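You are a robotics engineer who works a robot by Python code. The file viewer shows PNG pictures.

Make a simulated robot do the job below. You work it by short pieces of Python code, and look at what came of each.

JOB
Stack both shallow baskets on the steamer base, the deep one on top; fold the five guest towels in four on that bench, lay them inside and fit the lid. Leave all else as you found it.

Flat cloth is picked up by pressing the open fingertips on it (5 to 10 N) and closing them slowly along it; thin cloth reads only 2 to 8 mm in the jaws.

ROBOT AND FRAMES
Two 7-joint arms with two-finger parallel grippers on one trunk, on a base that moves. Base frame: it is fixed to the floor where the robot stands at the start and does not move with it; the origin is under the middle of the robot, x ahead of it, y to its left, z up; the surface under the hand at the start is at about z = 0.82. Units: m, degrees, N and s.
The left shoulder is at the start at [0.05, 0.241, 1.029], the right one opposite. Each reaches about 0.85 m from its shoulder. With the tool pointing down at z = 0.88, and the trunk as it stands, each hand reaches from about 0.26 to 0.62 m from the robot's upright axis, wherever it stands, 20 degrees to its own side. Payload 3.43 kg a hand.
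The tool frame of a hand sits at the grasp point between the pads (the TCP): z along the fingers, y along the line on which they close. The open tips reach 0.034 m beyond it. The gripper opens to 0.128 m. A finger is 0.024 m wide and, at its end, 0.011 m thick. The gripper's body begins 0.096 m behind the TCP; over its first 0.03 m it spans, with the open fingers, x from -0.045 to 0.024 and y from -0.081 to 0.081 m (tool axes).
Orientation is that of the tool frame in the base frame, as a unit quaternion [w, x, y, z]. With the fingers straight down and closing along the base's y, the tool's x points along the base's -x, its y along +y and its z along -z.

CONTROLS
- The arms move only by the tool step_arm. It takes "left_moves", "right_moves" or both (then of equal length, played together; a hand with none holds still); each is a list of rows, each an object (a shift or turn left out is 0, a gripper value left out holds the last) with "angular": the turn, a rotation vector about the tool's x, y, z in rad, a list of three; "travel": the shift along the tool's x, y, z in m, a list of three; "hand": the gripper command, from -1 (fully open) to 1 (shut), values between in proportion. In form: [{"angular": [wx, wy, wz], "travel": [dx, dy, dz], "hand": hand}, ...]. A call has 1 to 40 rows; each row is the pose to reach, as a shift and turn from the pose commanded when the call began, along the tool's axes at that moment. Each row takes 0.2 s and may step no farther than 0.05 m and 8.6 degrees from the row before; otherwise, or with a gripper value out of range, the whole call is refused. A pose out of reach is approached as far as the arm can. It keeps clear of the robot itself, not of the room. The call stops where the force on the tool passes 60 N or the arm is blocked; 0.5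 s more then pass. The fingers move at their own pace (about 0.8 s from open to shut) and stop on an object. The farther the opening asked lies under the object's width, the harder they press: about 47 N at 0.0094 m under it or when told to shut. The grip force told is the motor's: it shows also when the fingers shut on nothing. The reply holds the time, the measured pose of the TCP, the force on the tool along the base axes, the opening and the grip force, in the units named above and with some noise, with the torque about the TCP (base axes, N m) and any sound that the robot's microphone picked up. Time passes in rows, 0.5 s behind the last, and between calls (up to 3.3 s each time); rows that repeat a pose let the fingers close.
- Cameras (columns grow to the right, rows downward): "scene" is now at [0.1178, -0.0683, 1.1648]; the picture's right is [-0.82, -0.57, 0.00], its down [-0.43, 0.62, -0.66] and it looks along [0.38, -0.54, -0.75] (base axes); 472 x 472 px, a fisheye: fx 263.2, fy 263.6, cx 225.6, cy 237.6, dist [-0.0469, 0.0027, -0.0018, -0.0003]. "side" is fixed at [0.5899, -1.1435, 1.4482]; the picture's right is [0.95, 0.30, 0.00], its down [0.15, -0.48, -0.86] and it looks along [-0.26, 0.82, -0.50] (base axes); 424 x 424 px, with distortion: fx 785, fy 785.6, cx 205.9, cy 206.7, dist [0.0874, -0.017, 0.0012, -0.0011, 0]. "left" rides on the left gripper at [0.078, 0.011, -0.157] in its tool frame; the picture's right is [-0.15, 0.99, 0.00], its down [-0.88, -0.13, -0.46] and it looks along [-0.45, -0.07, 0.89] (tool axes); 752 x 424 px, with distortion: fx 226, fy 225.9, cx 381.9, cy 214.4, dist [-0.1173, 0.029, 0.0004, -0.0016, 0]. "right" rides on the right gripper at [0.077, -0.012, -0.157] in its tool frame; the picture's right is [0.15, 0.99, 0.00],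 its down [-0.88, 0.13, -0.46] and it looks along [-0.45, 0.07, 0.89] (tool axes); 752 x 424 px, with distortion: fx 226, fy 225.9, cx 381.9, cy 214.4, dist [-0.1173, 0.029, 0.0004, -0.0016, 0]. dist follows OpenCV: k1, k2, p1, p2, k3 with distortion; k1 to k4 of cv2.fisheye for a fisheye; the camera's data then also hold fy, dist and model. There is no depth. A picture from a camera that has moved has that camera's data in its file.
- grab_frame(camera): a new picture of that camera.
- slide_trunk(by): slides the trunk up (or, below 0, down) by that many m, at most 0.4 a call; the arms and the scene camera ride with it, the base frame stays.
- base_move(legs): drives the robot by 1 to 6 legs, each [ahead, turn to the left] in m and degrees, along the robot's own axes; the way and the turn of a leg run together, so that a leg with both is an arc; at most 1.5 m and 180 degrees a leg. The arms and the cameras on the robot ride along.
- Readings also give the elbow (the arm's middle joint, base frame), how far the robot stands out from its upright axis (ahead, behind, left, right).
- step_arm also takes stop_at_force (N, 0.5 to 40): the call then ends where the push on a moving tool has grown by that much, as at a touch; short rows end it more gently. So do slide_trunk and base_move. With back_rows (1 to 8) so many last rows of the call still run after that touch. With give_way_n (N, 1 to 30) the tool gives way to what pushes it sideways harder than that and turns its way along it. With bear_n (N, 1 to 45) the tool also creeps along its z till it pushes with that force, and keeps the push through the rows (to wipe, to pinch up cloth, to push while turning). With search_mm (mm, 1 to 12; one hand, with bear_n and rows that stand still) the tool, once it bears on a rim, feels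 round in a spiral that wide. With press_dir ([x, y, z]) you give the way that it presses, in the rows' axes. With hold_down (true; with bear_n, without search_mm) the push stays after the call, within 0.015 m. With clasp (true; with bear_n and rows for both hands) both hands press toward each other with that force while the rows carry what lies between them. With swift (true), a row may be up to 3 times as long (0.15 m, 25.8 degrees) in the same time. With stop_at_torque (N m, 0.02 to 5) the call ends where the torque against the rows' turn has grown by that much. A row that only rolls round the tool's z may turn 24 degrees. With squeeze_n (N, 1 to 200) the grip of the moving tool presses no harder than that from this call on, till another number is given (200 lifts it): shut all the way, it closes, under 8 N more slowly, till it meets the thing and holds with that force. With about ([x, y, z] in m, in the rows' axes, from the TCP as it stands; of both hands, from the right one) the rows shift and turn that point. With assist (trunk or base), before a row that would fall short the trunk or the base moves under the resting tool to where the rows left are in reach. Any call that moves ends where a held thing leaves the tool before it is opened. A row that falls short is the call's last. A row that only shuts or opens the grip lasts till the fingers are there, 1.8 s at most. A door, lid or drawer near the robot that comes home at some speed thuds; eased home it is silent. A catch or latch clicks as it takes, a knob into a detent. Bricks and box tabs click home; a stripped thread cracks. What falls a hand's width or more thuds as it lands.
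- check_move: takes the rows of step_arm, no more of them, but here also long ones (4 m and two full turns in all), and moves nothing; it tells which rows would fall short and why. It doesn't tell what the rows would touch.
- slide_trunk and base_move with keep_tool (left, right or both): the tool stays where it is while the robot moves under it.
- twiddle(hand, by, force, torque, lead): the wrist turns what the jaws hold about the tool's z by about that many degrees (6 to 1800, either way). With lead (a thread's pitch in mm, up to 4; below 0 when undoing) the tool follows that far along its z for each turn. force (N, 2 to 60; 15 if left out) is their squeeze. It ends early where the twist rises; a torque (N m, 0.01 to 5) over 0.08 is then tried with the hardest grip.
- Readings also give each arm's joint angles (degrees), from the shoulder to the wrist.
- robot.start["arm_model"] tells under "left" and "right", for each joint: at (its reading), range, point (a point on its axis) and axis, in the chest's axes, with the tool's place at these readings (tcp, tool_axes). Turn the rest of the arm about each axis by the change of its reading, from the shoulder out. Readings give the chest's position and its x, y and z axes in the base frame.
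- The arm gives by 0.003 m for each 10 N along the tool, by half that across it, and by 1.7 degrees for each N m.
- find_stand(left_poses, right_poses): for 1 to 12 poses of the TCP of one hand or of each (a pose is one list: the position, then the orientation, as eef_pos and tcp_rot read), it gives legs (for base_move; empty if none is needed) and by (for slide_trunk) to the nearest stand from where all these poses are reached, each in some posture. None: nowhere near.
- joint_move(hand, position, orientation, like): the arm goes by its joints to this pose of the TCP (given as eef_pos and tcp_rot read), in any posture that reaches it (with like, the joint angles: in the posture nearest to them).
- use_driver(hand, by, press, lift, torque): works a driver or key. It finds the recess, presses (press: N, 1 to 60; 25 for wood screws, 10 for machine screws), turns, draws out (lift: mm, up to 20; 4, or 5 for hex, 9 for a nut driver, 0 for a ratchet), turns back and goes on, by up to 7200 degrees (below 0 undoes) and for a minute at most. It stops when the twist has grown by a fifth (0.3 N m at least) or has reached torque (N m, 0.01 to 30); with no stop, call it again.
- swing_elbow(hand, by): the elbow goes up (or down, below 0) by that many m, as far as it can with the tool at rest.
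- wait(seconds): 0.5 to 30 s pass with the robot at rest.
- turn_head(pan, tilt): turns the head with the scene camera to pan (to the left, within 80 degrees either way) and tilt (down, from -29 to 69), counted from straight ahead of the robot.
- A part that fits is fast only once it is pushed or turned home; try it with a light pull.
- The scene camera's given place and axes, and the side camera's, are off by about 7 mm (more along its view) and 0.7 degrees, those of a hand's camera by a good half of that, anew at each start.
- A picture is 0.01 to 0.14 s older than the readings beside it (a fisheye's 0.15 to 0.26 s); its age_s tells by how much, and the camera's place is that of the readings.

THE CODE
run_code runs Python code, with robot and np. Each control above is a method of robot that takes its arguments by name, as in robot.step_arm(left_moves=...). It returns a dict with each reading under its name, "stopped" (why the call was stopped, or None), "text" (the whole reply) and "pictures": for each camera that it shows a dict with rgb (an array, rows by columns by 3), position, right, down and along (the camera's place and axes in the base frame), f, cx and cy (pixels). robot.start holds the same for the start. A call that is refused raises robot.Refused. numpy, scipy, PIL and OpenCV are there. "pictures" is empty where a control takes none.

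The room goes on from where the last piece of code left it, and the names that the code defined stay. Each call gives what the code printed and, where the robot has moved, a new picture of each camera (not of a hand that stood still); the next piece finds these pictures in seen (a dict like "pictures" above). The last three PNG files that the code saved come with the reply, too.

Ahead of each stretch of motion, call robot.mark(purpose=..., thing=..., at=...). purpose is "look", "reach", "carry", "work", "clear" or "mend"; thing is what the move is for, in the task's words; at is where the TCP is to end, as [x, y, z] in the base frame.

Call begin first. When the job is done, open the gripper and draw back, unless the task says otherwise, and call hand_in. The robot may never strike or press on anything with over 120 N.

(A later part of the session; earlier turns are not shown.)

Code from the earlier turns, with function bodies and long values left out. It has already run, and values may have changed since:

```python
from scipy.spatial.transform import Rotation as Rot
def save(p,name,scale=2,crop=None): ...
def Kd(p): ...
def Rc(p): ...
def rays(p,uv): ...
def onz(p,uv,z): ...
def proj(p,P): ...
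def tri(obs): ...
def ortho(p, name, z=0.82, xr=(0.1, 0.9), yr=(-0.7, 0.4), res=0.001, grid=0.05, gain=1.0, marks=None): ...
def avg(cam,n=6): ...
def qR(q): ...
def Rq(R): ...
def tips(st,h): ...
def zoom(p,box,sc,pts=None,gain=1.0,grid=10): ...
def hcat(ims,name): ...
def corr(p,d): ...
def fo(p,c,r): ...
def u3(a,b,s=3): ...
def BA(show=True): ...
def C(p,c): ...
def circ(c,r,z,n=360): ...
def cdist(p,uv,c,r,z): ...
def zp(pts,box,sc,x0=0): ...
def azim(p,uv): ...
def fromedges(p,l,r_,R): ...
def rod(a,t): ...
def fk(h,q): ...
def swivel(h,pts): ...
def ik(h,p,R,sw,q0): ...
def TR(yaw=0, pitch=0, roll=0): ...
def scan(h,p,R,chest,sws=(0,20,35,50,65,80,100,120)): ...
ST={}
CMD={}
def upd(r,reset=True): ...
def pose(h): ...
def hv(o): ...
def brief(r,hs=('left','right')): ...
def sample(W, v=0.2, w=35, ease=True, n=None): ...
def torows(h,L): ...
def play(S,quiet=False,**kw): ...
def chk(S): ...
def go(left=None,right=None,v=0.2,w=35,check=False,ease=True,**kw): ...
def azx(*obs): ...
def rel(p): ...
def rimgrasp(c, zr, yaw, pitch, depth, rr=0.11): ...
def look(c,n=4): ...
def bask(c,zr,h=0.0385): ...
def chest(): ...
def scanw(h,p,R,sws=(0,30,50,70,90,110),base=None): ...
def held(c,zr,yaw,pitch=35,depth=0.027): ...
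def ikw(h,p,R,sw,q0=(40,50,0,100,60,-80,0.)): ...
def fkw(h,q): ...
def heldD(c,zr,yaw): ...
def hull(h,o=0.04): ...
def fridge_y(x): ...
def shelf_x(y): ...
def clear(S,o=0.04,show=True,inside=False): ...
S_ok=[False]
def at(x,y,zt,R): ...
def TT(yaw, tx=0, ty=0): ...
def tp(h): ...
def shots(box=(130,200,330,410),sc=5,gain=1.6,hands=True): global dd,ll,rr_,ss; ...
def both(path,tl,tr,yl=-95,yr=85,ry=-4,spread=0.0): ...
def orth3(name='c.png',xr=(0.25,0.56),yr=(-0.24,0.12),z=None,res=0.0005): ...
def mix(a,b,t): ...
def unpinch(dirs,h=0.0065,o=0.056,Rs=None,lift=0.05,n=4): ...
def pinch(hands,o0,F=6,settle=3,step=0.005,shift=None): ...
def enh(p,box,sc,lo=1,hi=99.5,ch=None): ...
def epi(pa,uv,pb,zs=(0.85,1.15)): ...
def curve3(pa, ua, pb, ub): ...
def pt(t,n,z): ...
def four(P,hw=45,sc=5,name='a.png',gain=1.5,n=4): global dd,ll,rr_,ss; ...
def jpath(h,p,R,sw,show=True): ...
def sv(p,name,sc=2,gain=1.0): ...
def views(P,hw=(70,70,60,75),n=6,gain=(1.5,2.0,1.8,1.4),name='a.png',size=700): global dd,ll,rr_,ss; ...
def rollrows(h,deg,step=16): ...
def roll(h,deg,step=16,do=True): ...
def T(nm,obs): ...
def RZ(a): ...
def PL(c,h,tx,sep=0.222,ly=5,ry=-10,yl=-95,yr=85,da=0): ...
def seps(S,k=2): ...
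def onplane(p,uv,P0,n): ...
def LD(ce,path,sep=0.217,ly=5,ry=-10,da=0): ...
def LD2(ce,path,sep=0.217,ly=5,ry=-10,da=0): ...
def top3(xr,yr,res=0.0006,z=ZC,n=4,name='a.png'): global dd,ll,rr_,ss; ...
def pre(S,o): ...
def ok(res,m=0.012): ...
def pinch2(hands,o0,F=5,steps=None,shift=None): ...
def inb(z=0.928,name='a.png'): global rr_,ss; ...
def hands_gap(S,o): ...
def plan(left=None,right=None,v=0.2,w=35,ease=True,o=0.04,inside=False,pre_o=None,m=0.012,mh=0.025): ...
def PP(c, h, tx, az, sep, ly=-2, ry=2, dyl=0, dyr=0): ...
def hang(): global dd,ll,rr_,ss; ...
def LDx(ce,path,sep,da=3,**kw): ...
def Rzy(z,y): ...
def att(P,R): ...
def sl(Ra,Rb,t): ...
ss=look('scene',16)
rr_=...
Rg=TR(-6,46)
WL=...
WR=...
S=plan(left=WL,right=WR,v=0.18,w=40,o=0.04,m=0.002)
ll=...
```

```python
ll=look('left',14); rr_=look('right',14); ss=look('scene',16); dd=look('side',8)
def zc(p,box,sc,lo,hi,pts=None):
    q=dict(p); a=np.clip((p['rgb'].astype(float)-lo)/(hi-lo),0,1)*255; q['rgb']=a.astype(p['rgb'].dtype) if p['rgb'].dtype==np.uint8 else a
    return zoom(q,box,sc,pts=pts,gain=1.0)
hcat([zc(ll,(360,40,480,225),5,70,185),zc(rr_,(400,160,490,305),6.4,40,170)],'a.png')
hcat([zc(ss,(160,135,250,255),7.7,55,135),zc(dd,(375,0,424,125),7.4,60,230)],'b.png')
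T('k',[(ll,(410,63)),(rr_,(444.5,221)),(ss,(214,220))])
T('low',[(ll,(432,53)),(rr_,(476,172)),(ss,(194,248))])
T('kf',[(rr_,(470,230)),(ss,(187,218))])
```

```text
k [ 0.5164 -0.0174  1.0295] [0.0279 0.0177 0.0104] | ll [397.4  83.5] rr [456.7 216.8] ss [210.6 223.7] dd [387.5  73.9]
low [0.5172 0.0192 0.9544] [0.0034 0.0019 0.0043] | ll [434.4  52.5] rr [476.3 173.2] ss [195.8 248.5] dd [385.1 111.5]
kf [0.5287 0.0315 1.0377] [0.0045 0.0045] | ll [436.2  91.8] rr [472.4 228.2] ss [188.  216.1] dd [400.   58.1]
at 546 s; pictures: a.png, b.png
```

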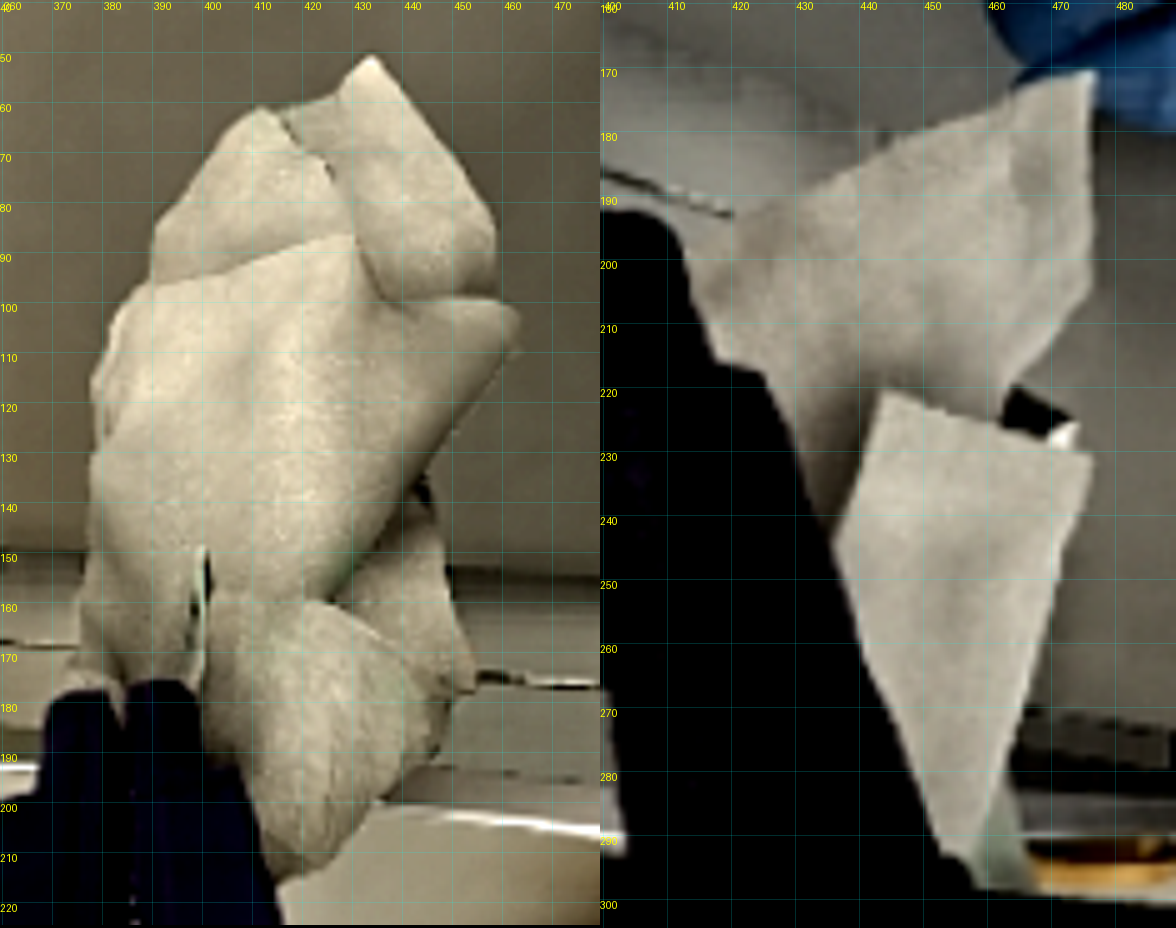

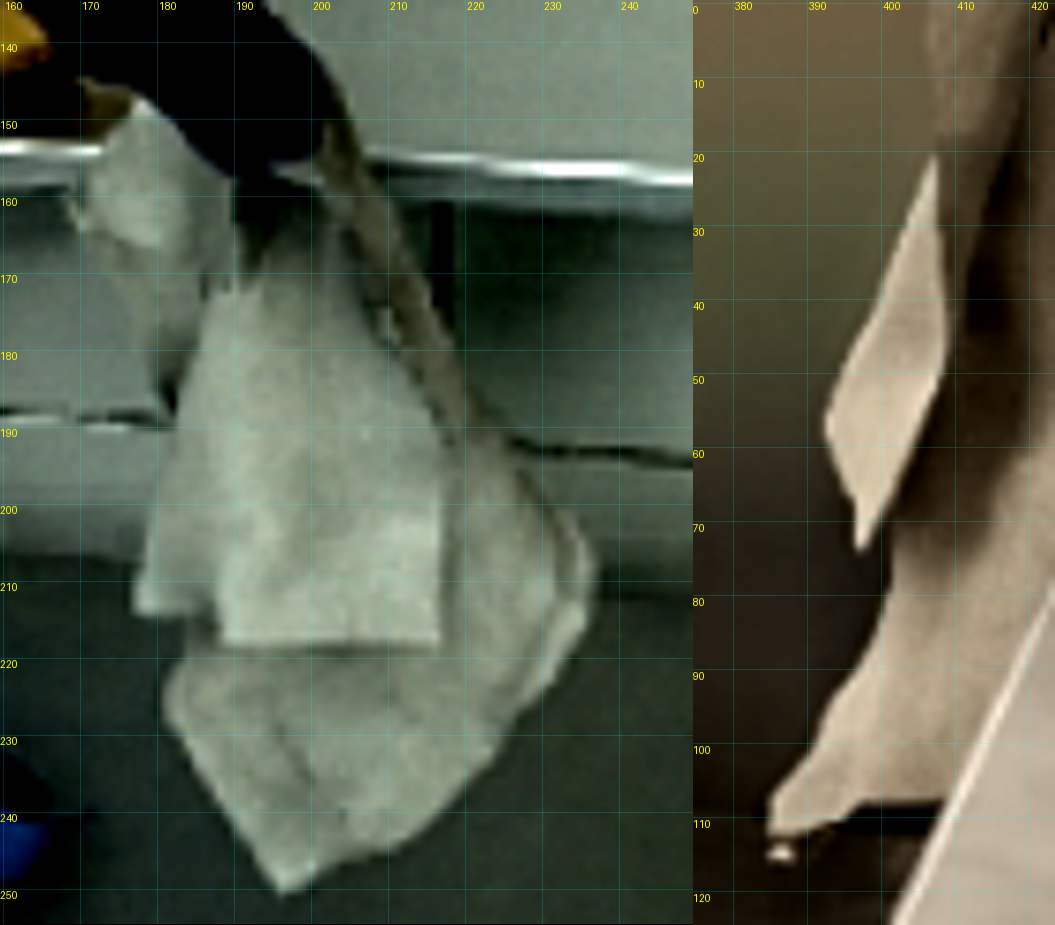

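```python
c=np.array(T('A',[(ll,(389,96)),(rr_,(443.7,220.5)),(ss,(216.7,218.7)),(dd,(397,74))]))
f=np.array(T('fold',[(ll,(430,86.5)),(rr_,(476,231)),(ss,(188.5,219)),(dd,(392.3,58))]))
print(curve3(ss,[(216.7,218.7),(208,218.5),(200,218.8),(188.5,219)],dd,[(397,74),(395,68),(393,62),(392.3,58)]))
print('up'); print(curve3(ss,[(216.7,218.7),(217,208),(217,197),(214,187),(208,177),(204,168)],dd,[(397,74),(401,67),(405,57),(409,45),(409,30),(412,15),(416,0)]))
T('back corner',[(ll,(410,61)),(ss,(210,245)),(dd,(386,115))])
T('back edge',[(ll,(390,86)),(ss,(237,208))])
print(tp('left'))
```

```text
A [ 0.529  -0.0298  1.0352] [0.0012 0.001  0.0017 0.0016] | ll [389.9  96. ] rr [443.5 219.9] ss [217. 218.] dd [395.9  73.9]
fold [0.5178 0.0268 1.0406] [0.0016 0.0021 0.0021 0.002 ] | ll [430.8  85.2] rr [476.1 229.6] ss [189.2 218.3] dd [392.5  56.6]
[[ 5.2990e-01 -2.8700e-02  1.0339e+00  1.1000e-03]
 [ 5.2680e-01 -1.1100e-02  1.0346e+00  0.0000e+00]
 [ 5.2240e-01  5.1000e-03  1.0365e+00  0.0000e+00]
 [ 5.1780e-01  2.8400e-02  1.0382e+00  3.0000e-04]]
up
[[ 5.2990e-01 -2.8700e-02  1.0339e+00  1.1000e-03]
 [ 5.3700e-01 -2.9400e-02  1.0550e+00  0.0000e+00]
 [ 5.4180e-01 -2.9300e-02  1.0791e+00  0.0000e+00]
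 [ 5.3910e-01 -2.4100e-02  1.1044e+00  1.0000e-04]
 [ 5.4070e-01 -1.2800e-02  1.1257e+00  1.0000e-04]
 [ 5.4350e-01 -6.1000e-03  1.1399e+00  3.8000e-03]]
back corner [ 0.5206 -0.0142  0.9636] [0.0013 0.001  0.0007] | ll [410.7  61.6] rr [459.1 173.3] ss [210.4 245.2] dd [385.6 114.8]
back edge [ 0.5307 -0.0501  1.04  ] [0.0269 0.0269] | ll [375.4 100.9] rr [431.4 220.8] ss [226.8 216.1] dd [396.1  75.8]
[0.52741003 0.00621247 1.18889143]
at 546 s; pictures: none, as the robot has not moved
```

```python
print(curve3(ss,[(222,232),(228,222),(236,214),(237,206),(230,197),(222,187),(214,172)],ll,[(410,61),(403,68),(390,86),(389,95),(382,101),(377,116),(377,135),(374,165)]))
print(curve3(ss,[(222,232),(228,222),(236,214),(237,206),(230,197)],rr_,[(462,174),(445,181),(430,188),(420,193),(411,198),(400,205),(395,215)]))
```

```text
[[ 5.3440e-01 -3.9500e-02  9.9240e-01  0.0000e+00]
 [ 5.4810e-01 -5.1800e-02  1.0101e+00  0.0000e+00]
 [ 5.7080e-01 -6.8500e-02  1.0160e+00  1.0000e-04]
 [ 5.8490e-01 -6.9900e-02  1.0279e+00  1.0000e-04]
 [ 5.7000e-01 -5.4400e-02  1.0616e+00  0.0000e+00]
 [ 5.5270e-01 -3.8700e-02  1.0966e+00  0.0000e+00]
 [ 5.4160e-01 -2.4500e-02  1.1367e+00  1.0000e-04]]
[[ 5.4310e-01 -3.8800e-02  9.8470e-01  0.0000e+00]
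 [ 5.6490e-01 -5.0900e-02  9.9660e-01  0.0000e+00]
 [ 5.7530e-01 -6.8400e-02  1.0125e+00  0.0000e+00]
 [ 5.9040e-01 -6.9900e-02  1.0241e+00  0.0000e+00]
 [ 6.2520e-01 -5.2000e-02  1.0249e+00  1.0000e-04]]
at 546 s; pictures: none, as the robot has not moved
```

```python
pl,Rl=CMD['left']; t0=tp('left')
t1=np.array([0.532,0.014,1.203]); ang=-52
c2=t1+RZ(ang)@(c-t0); b=RZ(ang)@np.array([-0.17,0.98,0.06]); u=RZ(ang)@np.array([0.30,0.01,0.95])
n=np.cross(u,b); n/=np.linalg.norm(n)
print(c2,b,n)
Rg=Rzy(b+np.array([0,0,-0.17]),n+np.array([0,0,-0.08])); print(Rg.round(2))
g=c2+0.023*Rg[:,2]-0.0115*Rg[:,0]
WL=[att((t0+t1)/2,RZ(ang*0.6)@Rl)+(0.0,),att(t1,RZ(ang)@Rl)+(0.0,)]
WR=[at(0.463,-0.11,1.055,TR(42,64))+(0.03,), att(g-0.066*Rg[:,2],Rg)+(0.03,)]
S=plan(left=WL,right=WR,v=0.1,w=28,o=0.03)
```

```text
[ 0.50463383 -0.00944799  1.04934361] [0.66758809 0.73731007 0.06      ] [-0.71956671  0.62728064  0.29789722]
[[-0.23 -0.71  0.67]
 [ 0.07  0.67  0.74]
 [-0.97  0.22 -0.11]]
clear: {'l.elbowworst': '0.030@1', 'r.stack': '0.000@10'} hands 0.136@11
check: 11 rows; every row is in reach
TOO NEAR {('right', 'stack'): (np.float64(8.074157082700595e-05), 10)}
NOT OK
at 546 s; pictures: scene, side
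```

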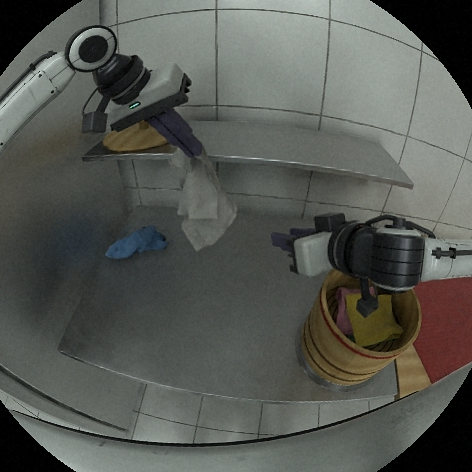

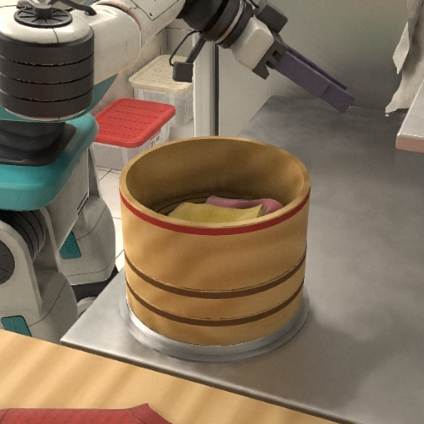

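```python
t1=np.array([0.534,0.032,1.22]); ang=-56
c2=t1+RZ(ang)@(c-t0); b=RZ(ang)@np.array([-0.17,0.98,0.06]); u=RZ(ang)@np.array([0.30,0.01,0.95])
n=np.cross(u,b); n/=np.linalg.norm(n)
Rg=Rzy(b+np.array([0,0,-0.17]),n+np.array([0,0,-0.1])); print(c2,Rg.round(2))
g=c2+0.023*Rg[:,2]-0.0115*Rg[:,0]
WL=[att((t0+t1)/2,RZ(ang*0.6)@Rl)+(0.0,),att(t1,RZ(ang)@Rl)+(0.0,)]
WR=[at(0.464,-0.105,1.065,TR(41,63))+(0.03,), att(g-0.066*Rg[:,2],Rg)+(0.03,)]
S=plan(left=WL,right=WR,v=0.1,w=28,o=0.03)
if S_ok[0]:
    robot.mark(purpose='reach',thing='corner of the white guest towel',at=[float(x) for x in att(g,Rg)[0]])
    play(S)
    for i in range(3): ll=look('left',8)
    views(c2+np.array([0,0,0.02]),hw=(80,100,55,70),gain=(1.3,1.7,1.9,1.3))
```

```text
[0.50506484 0.0105181  1.06634361] [[-0.22 -0.66  0.72]
 [ 0.07  0.72  0.69]
 [-0.97  0.2  -0.11]]
clear: {'l.elbowworst': '0.030@1', 'r.stack': '0.022@10'} hands 0.137@12
check: 12 rows; every row is in reach
  ! left off by 0.004 1.3
t 548.8 stopped: None chest [-0.0445, -0.0898, 1.2236] [-0.0446, -0.0906, 9.0]
  left [0.534, 0.0502, 1.2444] F [1.1, -0.2, 0.8] T [0.23, 0.22, -0.11] open 0.0023 46.8 q [108.6, -1.8, -64.7, 5.9, 107.7, -109.1, -45.5] E [0.26, 0.172, 1.33]
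  right [0.4517, -0.0424, 1.0845] F [0.7, -5.0, -0.5] T [0.23, -0.67, 0.79] open 0.0294 0.0 q [59.4, 47.4, -82.6, 130.8, -15.0, -47.4, 93.1] E [0.265, -0.504, 1.112]
  > left joints allow a turn about the tool's z of: [130.0, -210.0]
  > right joints allow a turn about the tool's z of: [170.0, -320.0]
  > stops so far: 1
at 549 s; pictures: scene, right, left, side, a.png
```

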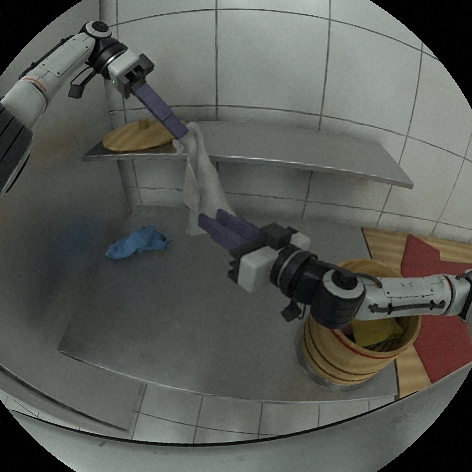

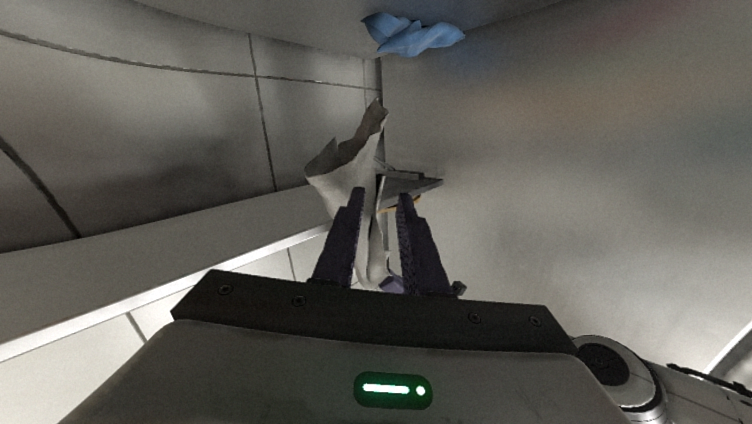

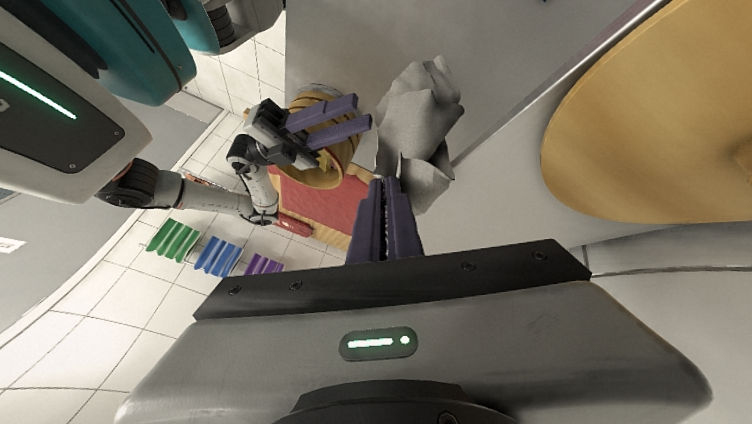

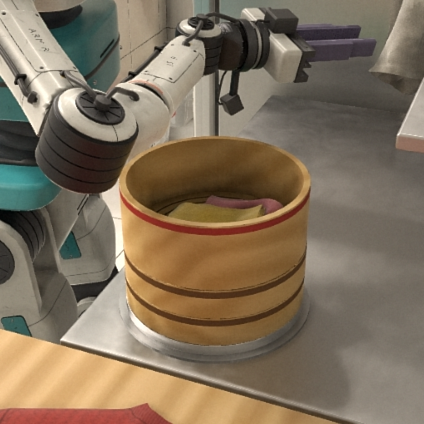

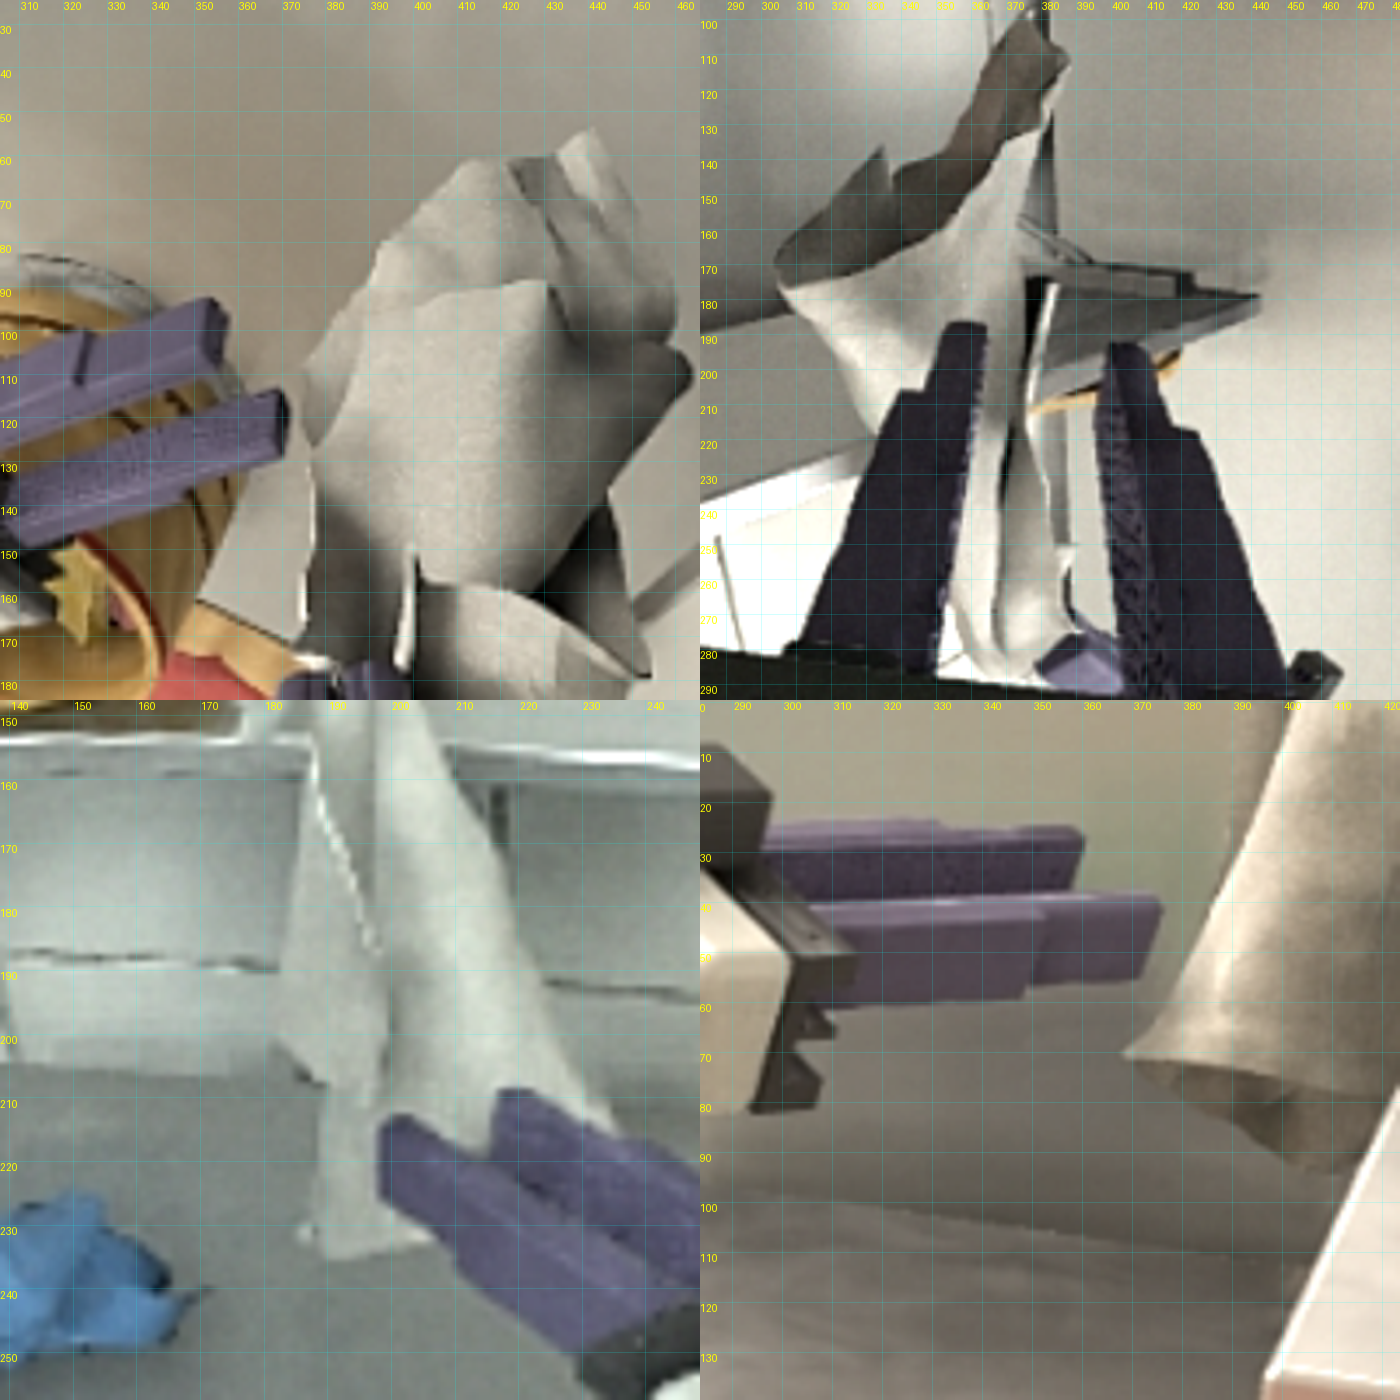

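```python
ll=look('left',14); rr_=look('right',14); ss=look('scene',16)
hcat([zc(ll,(365,70,445,150),9,60,200),zc(rr_,(345,150,415,230),9,20,170),zc(ss,(170,175,220,235),12,55,135)],'a.png')
pr,Rr=pose('right')[:2]
for nm,ob in dict(c=[(ll,(389,94.5)),(rr_,(384.5,176))],f=[(ll,(430,89)),(rr_,(383,174))],up=[(ll,(377,127)),(rr_,(377,216))]).items():
    P=np.array(T(nm,ob)); print('   tool',(Rr.T@(P-tp('right'))).round(4))
```

```text
c [0.5019 0.0103 1.0643] [0.0003 0.0003] | ll [389.   94.2] rr [384.2 176.1] ss [195.1 214. ] dd [382.3  43.9]
   tool [0.0121 0.0012 0.0405]
f [0.5443 0.0476 1.0722] [0.0004 0.0004] | ll [430.   88.6] rr [382.7 174.2] ss [180.4 198.1] dd [414.7  33.2]
   tool [-0.0024  0.0019  0.0957]
up [ 0.5032 -0.0053  1.1075] [0.0037 0.0037] | ll [377.4 124. ] rr [374.7 218.6] ss [201.9 195.3] dd [385.4  18.1]
   tool [-0.0313 -0.0025  0.0258]
at 549 s; pictures: a.png
```

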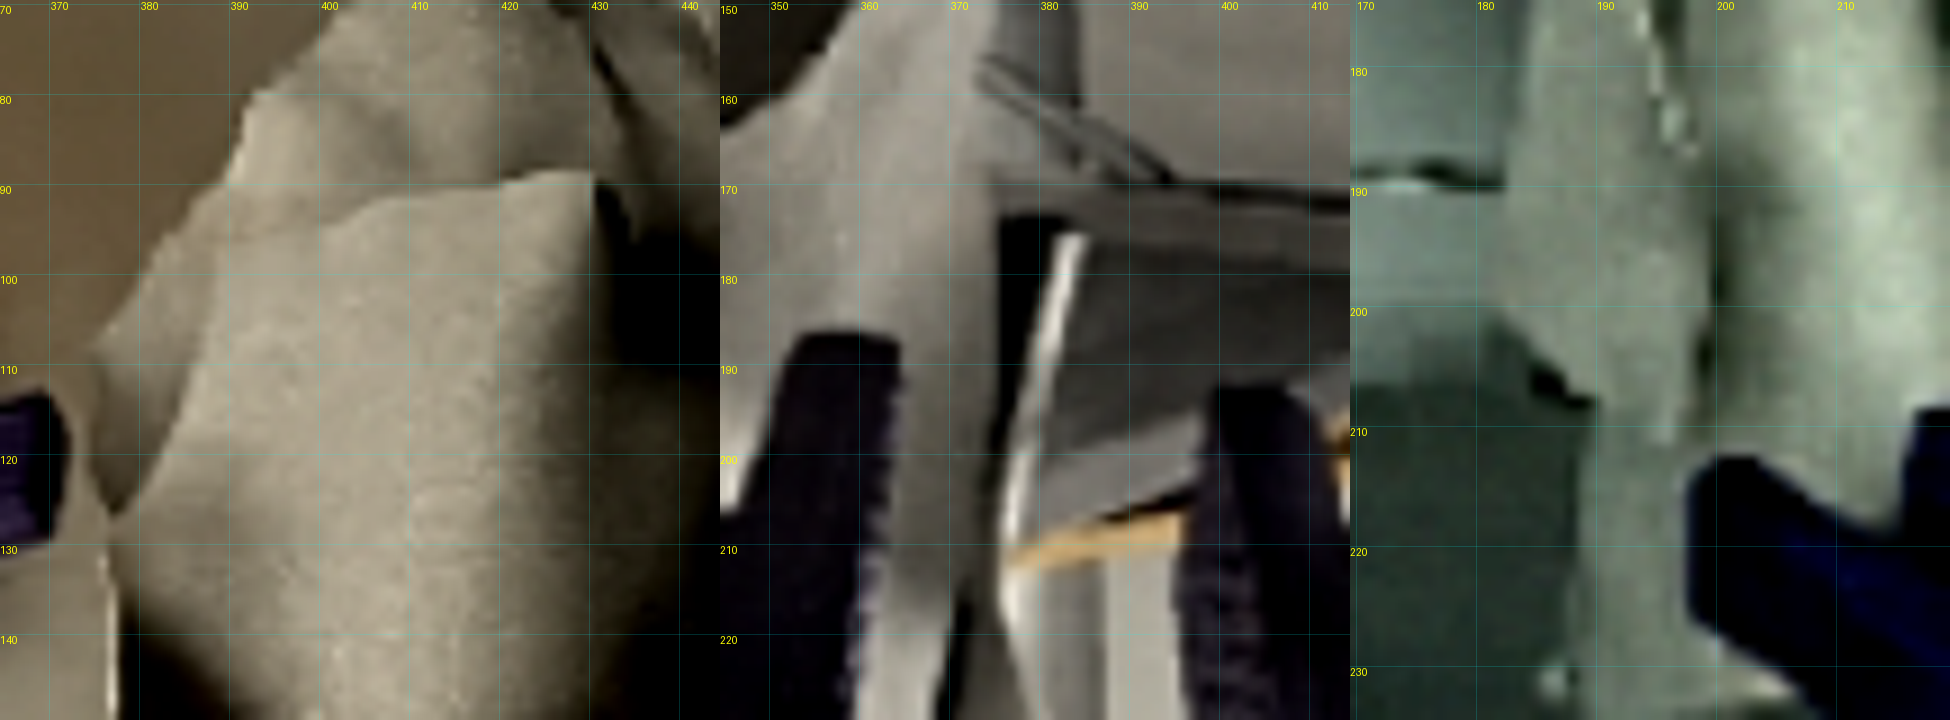

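```python
cA=np.array([0.5019,0.0103,1.0643])
pr,Rr=CMD['right']
Rg=Rr@Rot.from_rotvec([0,-np.radians(6),0]).as_matrix(); X,Y,Z=Rg.T
print(Z)
g=cA+0.0215*Z-0.0105*X+0.0065*Y
WR=[att(g-0.036*Z,sl(Rr,Rg,0.5))+(0.03,),att(g,Rg)+(0.03,)]
S=plan(right=WR,v=0.08,o=0.03)
if S_ok[0]:
    play(S)
    ll=look('left',10); rr_=look('right',14); ss=look('scene',10)
    hcat([zc(ll,(355,65,445,155),8,60,200),zc(rr_,(335,160,425,250),8,10,170),zc(ss,(170,175,220,235),12,55,135)],'a.png')
```

```text
[ 0.73555875  0.67741917 -0.00752291]
clear: {'r.stack': '0.053@1'} hands 0.120@5
check: 5 rows; every row is in reach
t 550.7 stopped: None chest [-0.0445, -0.0898, 1.2236] [-0.0446, -0.0906, 9.0]
  right [0.4902, 0.0055, 1.074] F [1.3, -5.1, -0.1] T [-0.01, -0.46, 0.9] open 0.0294 0.0 q [55.7, 36.0, -80.9, 116.8, -26.9, -44.2, 98.3] E [0.282, -0.453, 1.078]
  > right joints allow a turn about the tool's z of: [170.0, -330.0]
  > stops so far: 1
at 552 s; pictures: scene, right, side
```

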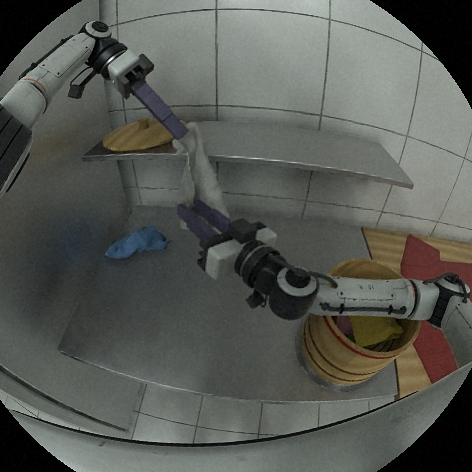

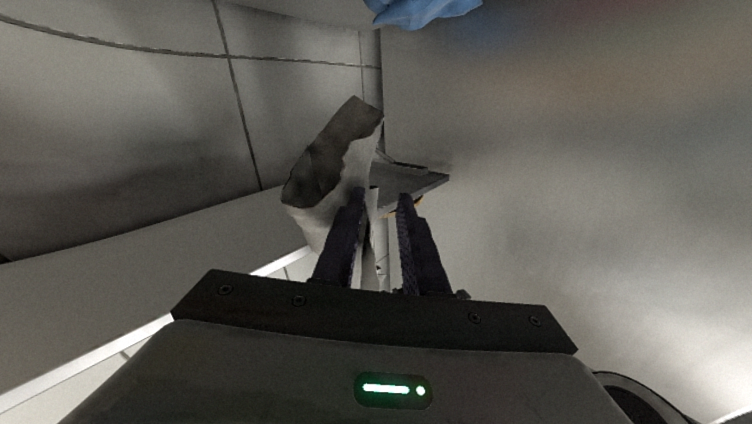

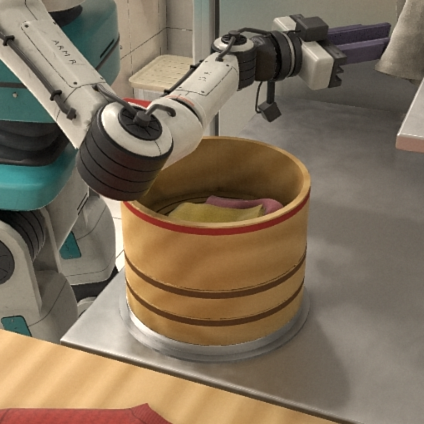

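```python
ll=look('left',10); rr_=look('right',14); ss=look('scene',10)
hcat([zc(ll,(355,65,445,155),8,60,200),zc(rr_,(335,160,425,250),8,10,170),zc(ss,(170,175,220,235),12,55,135)],'c.png')
print(ST['right_elbow'],ST['right_force'])
```

```text
[0.282, -0.453, 1.078] [1.3, -5.1, -0.1]
at 552 s; pictures: none, as the robot has not moved
```

```python
hcat([zc(ll,(355,65,445,155),7,60,200),zc(rr_,(335,160,425,250),7,10,170),zc(ss,(170,175,220,235),10.5,55,135)],'a.png')
```

```text
at 552 s; pictures: a.png
```

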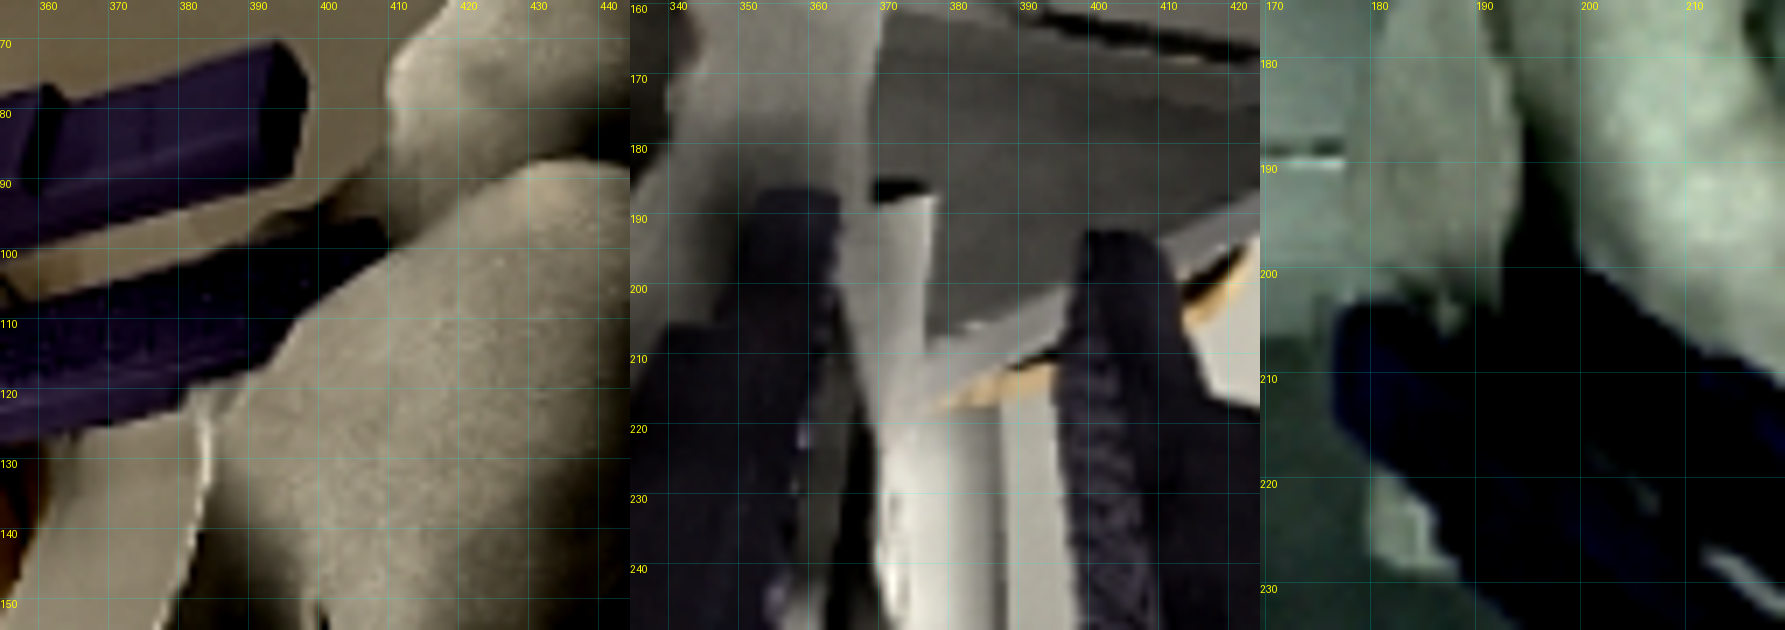

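```python
pr,Rr=pose('right')[:2]
r=curve3(ll,[(384,128),(390,119),(397,110),(404,104.5),(410,101),(419,94),(428,88.5),(440,87.5)],rr_,[(372,250),(370,235),(370,220),(366,210),(364,200),(366,193),(369,189),(378,187.5)])
for q_ in r: print((Rr.T@(q_[:3]-tp('right'))).round(4),q_[3])
dd=look('side',6)
hcat([zc(ll,(360,40,490,190),5,40,200),zc(dd,(345,0,424,100),7.5,30,230),zc(ss,(160,150,230,240),8.3,20,135)],'a.png')
```

```text
[-0.0468 -0.0033 -0.0155] 0.0035
[-0.0377 -0.0038 -0.0111] 0.0
[-0.0218 -0.0071 -0.0059] 0.0
[-0.0085 -0.0129 -0.0008] 0.0
[-0.0017 -0.0155  0.0054] 0.0
[ 0.0037 -0.0126  0.0179] 0.0
[ 0.001  -0.0053  0.032 ] 0.0
[-0.0042 -0.0036  0.0473] 0.0
at 552 s; pictures: a.png
```

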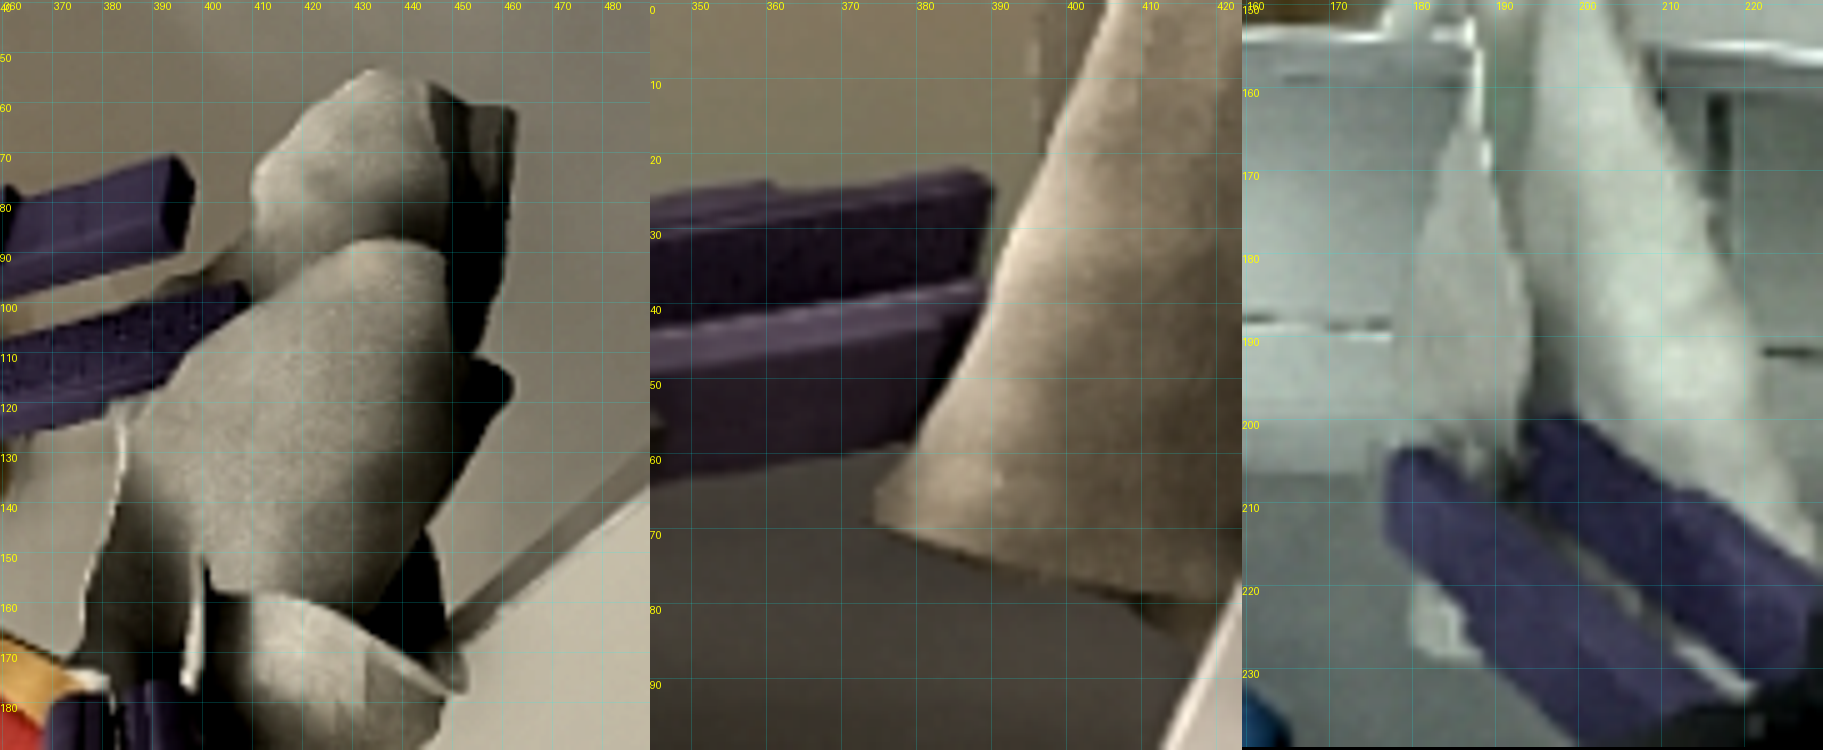

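```python
robot.mark(purpose='mend',thing='corner of the white guest towel',at=[float(x) for x in CMD['right'][0]])
r=robot.swing_elbow(hand='right',by=0.05); upd(r) if 'upd' in globals() else None
print(r['right_elbow'],r['right_eef_pos'])
pr,Rr=CMD['right']; t0=tp('right')
Rg=Rr@Rot.from_rotvec([0,np.radians(6),0]).as_matrix(); X,Y,Z=Rg.T
WR=[att(t0+0.016*X-0.008*Z-0.002*Y,sl(Rr,Rg,0.6))+(0.03,),att(t0+0.032*X-0.003*Z-0.008*Y,Rg)+(0.03,)]
S=plan(right=WR,v=0.06,o=0.03)
if S_ok[0]:
    play(S)
    for i in range(2): ll=look('left',8)
    ll=look('left',10); rr_=look('right',14); ss=look('scene',10)
    hcat([zc(ll,(355,55,455,155),6.3,40,200),zc(rr_,(335,160,425,250),7,10,170),zc(ss,(170,175,225,235),10.5,20,135)],'a.png')
```

```text
[0.308, -0.45, 1.131] [0.4899, 0.0053, 1.0737]
clear: {'r.stack': '0.047@4'} hands 0.129@1
check: 4 rows; every row is in reach
t 554.1 stopped: None chest [-0.0445, -0.0896, 1.2231] [-0.0446, -0.0906, 9.0]
  right [0.4867, -0.0003, 1.0453] F [1.5, -3.2, 0.1] T [0.07, -0.44, 1.02] open 0.0294 0.0 q [71.0, 37.3, -99.2, 117.1, -24.5, -48.2, 110.5] E [0.307, -0.455, 1.136]
  > right joints allow a turn about the tool's z of: [170.0, -330.0]
  > stops so far: 1
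at 555 s; pictures: scene, right, side, a.png
```

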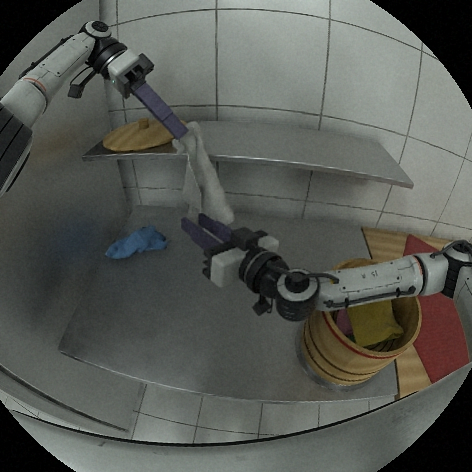

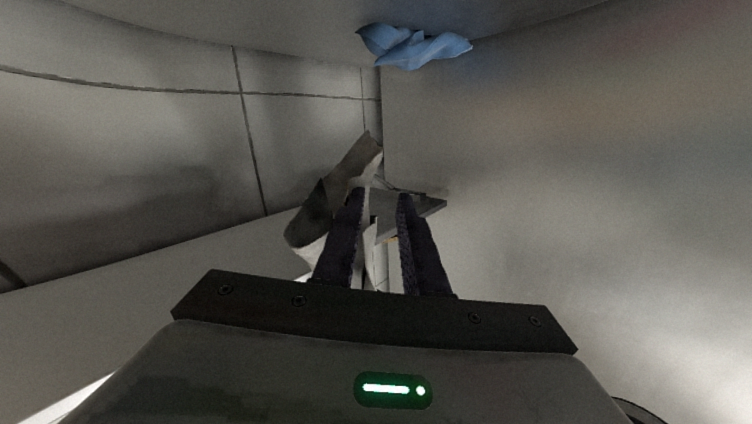

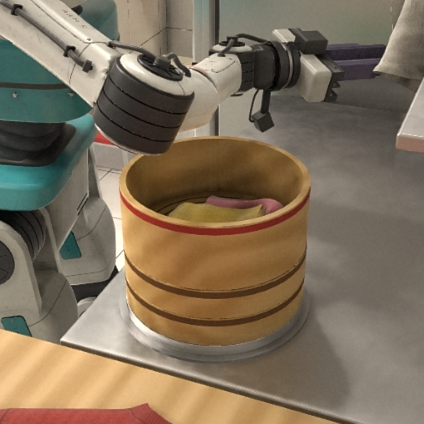

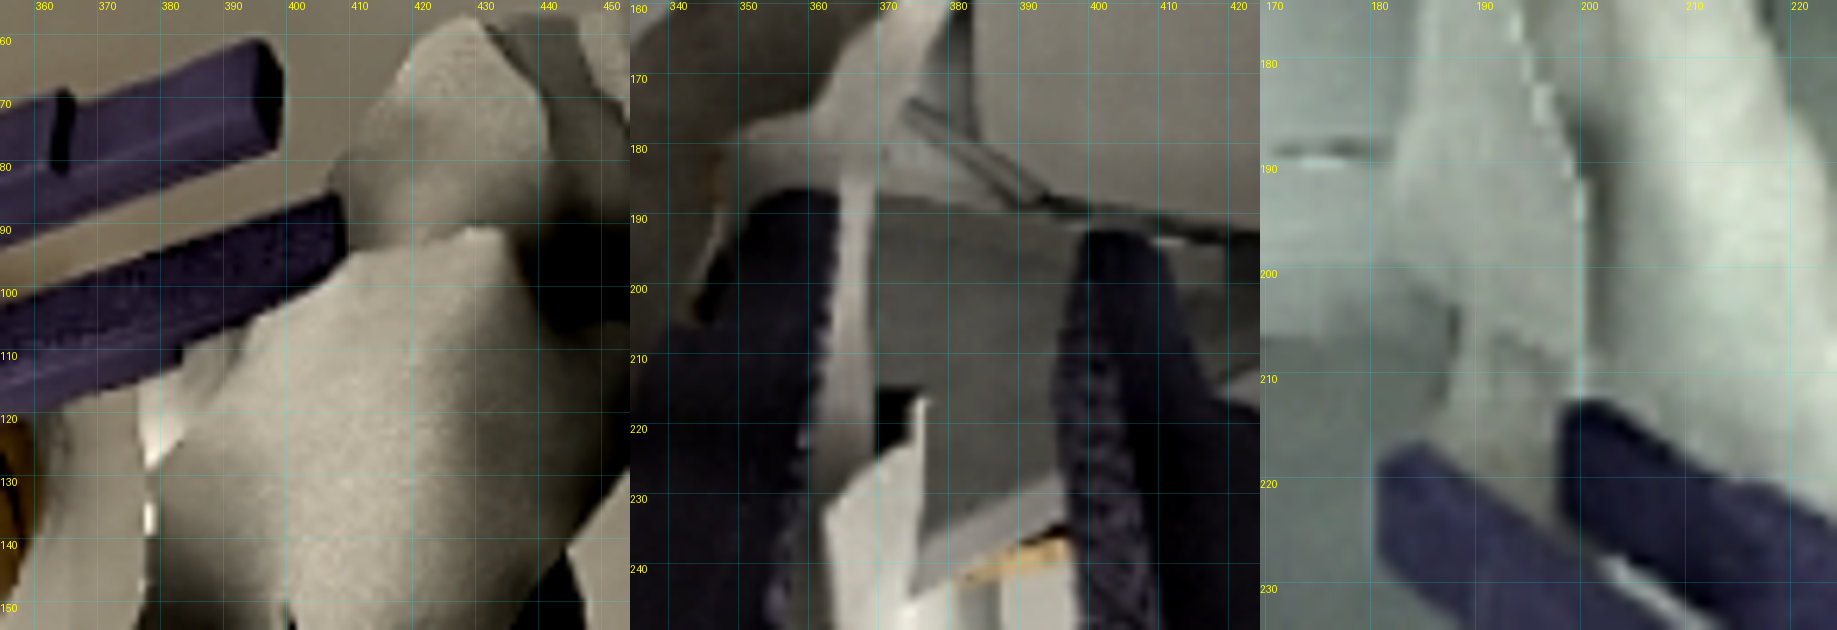

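```python
pr,Rr=pose('right')[:2]
for nm,ob in dict(c=[(ll,(395,105)),(rr_,(362,232)),(ss,(200.5,211))],m=[(ll,(410,95)),(rr_,(375,222)),(ss,(191,206))],f=[(ll,(433,91)),(rr_,(377,217))]).items():
    P=np.array(T(nm,ob)); print('   tool',(Rr.T@(P-tp('right'))).round(4))
r=curve3(ss,[(200.5,211),(200.5,203),(200,194),(198,188)],rr_,[(362,232),(363,245),(365,258),(369,270),(372,280)])
for q_ in r: print((Rr.T@(q_[:3]-tp('right'))).round(4),q_[3])
zc(rr_,(325,170,415,295),7,10,170).save('a.png')
```

```text
c [5.137e-01 3.000e-04 1.064e+00] [0.0013 0.     0.0013] | ll [394.9 104. ] rr [362.  232.1] ss [201.  210.5] dd [389.7  47. ]
   tool [-0.024  -0.0136 -0.0162]
m [0.5257 0.0237 1.0654] [0.0008 0.0018 0.0013] | ll [409.5  94.6] rr [373.2 222.3] ss [190.3 206.1] dd [399.8  41.7]
   tool [-0.0264 -0.0041  0.0083]
f [0.5481 0.0476 1.0729] [0.0004 0.0004] | ll [433.1  90.6] rr [376.7 217.2] ss [180.7 196.7] dd [417.4  32.9]
   tool [-0.0368  0.0001  0.04  ]
[-0.0235 -0.0131 -0.0163] 0.0006
[-0.042  -0.0097 -0.0187] 0.0
[-0.0663  0.0011 -0.03  ] 0.0004
[-0.075   0.0011 -0.0214] 0.0012
at 555 s; pictures: a.png
```

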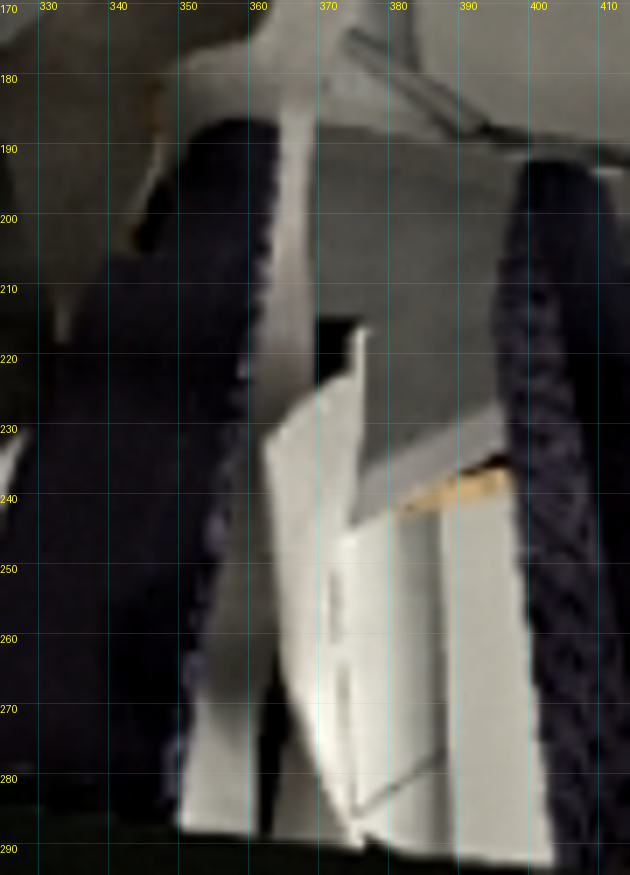

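```python
pr,Rr=CMD['right']; t0=tp('right'); X,Y,Z=Rr.T
WR=[att(t0-0.012*Y-0.001*X,Rr)+(0.03,),att(t0-0.015*Y-0.009*X,Rr)+(0.03,)]
S=plan(right=WR,v=0.05,o=0.03)
if S_ok[0]:
    play(S)
    for i in range(2): ll=look('left',8)
    ll=look('left',10); rr_=look('right',14); ss=look('scene',10)
    hcat([zc(ll,(355,55,455,155),6.3,40,200),zc(rr_,(335,170,425,260),7,10,170),zc(ss,(170,175,225,235),10.5,20,135)],'a.png')
```

```text
clear: {'r.stack': '0.040@2'} hands 0.145@4
check: 4 rows; every row is in reach
t 555.9 stopped: None chest [-0.0445, -0.0898, 1.2232] [-0.0446, -0.0906, 9.0]
  right [0.4991, -0.0117, 1.052] F [0.4, -2.8, -2.4] T [0.32, -0.62, 0.26] open 0.0294 0.1 q [71.9, 39.5, -98.3, 116.6, -23.6, -45.2, 110.7] E [0.304, -0.465, 1.142]
  > right joints allow a turn about the tool's z of: [180.0, -330.0]
  > stops so far: 1
at 557 s; pictures: scene, right, side, a.png
```

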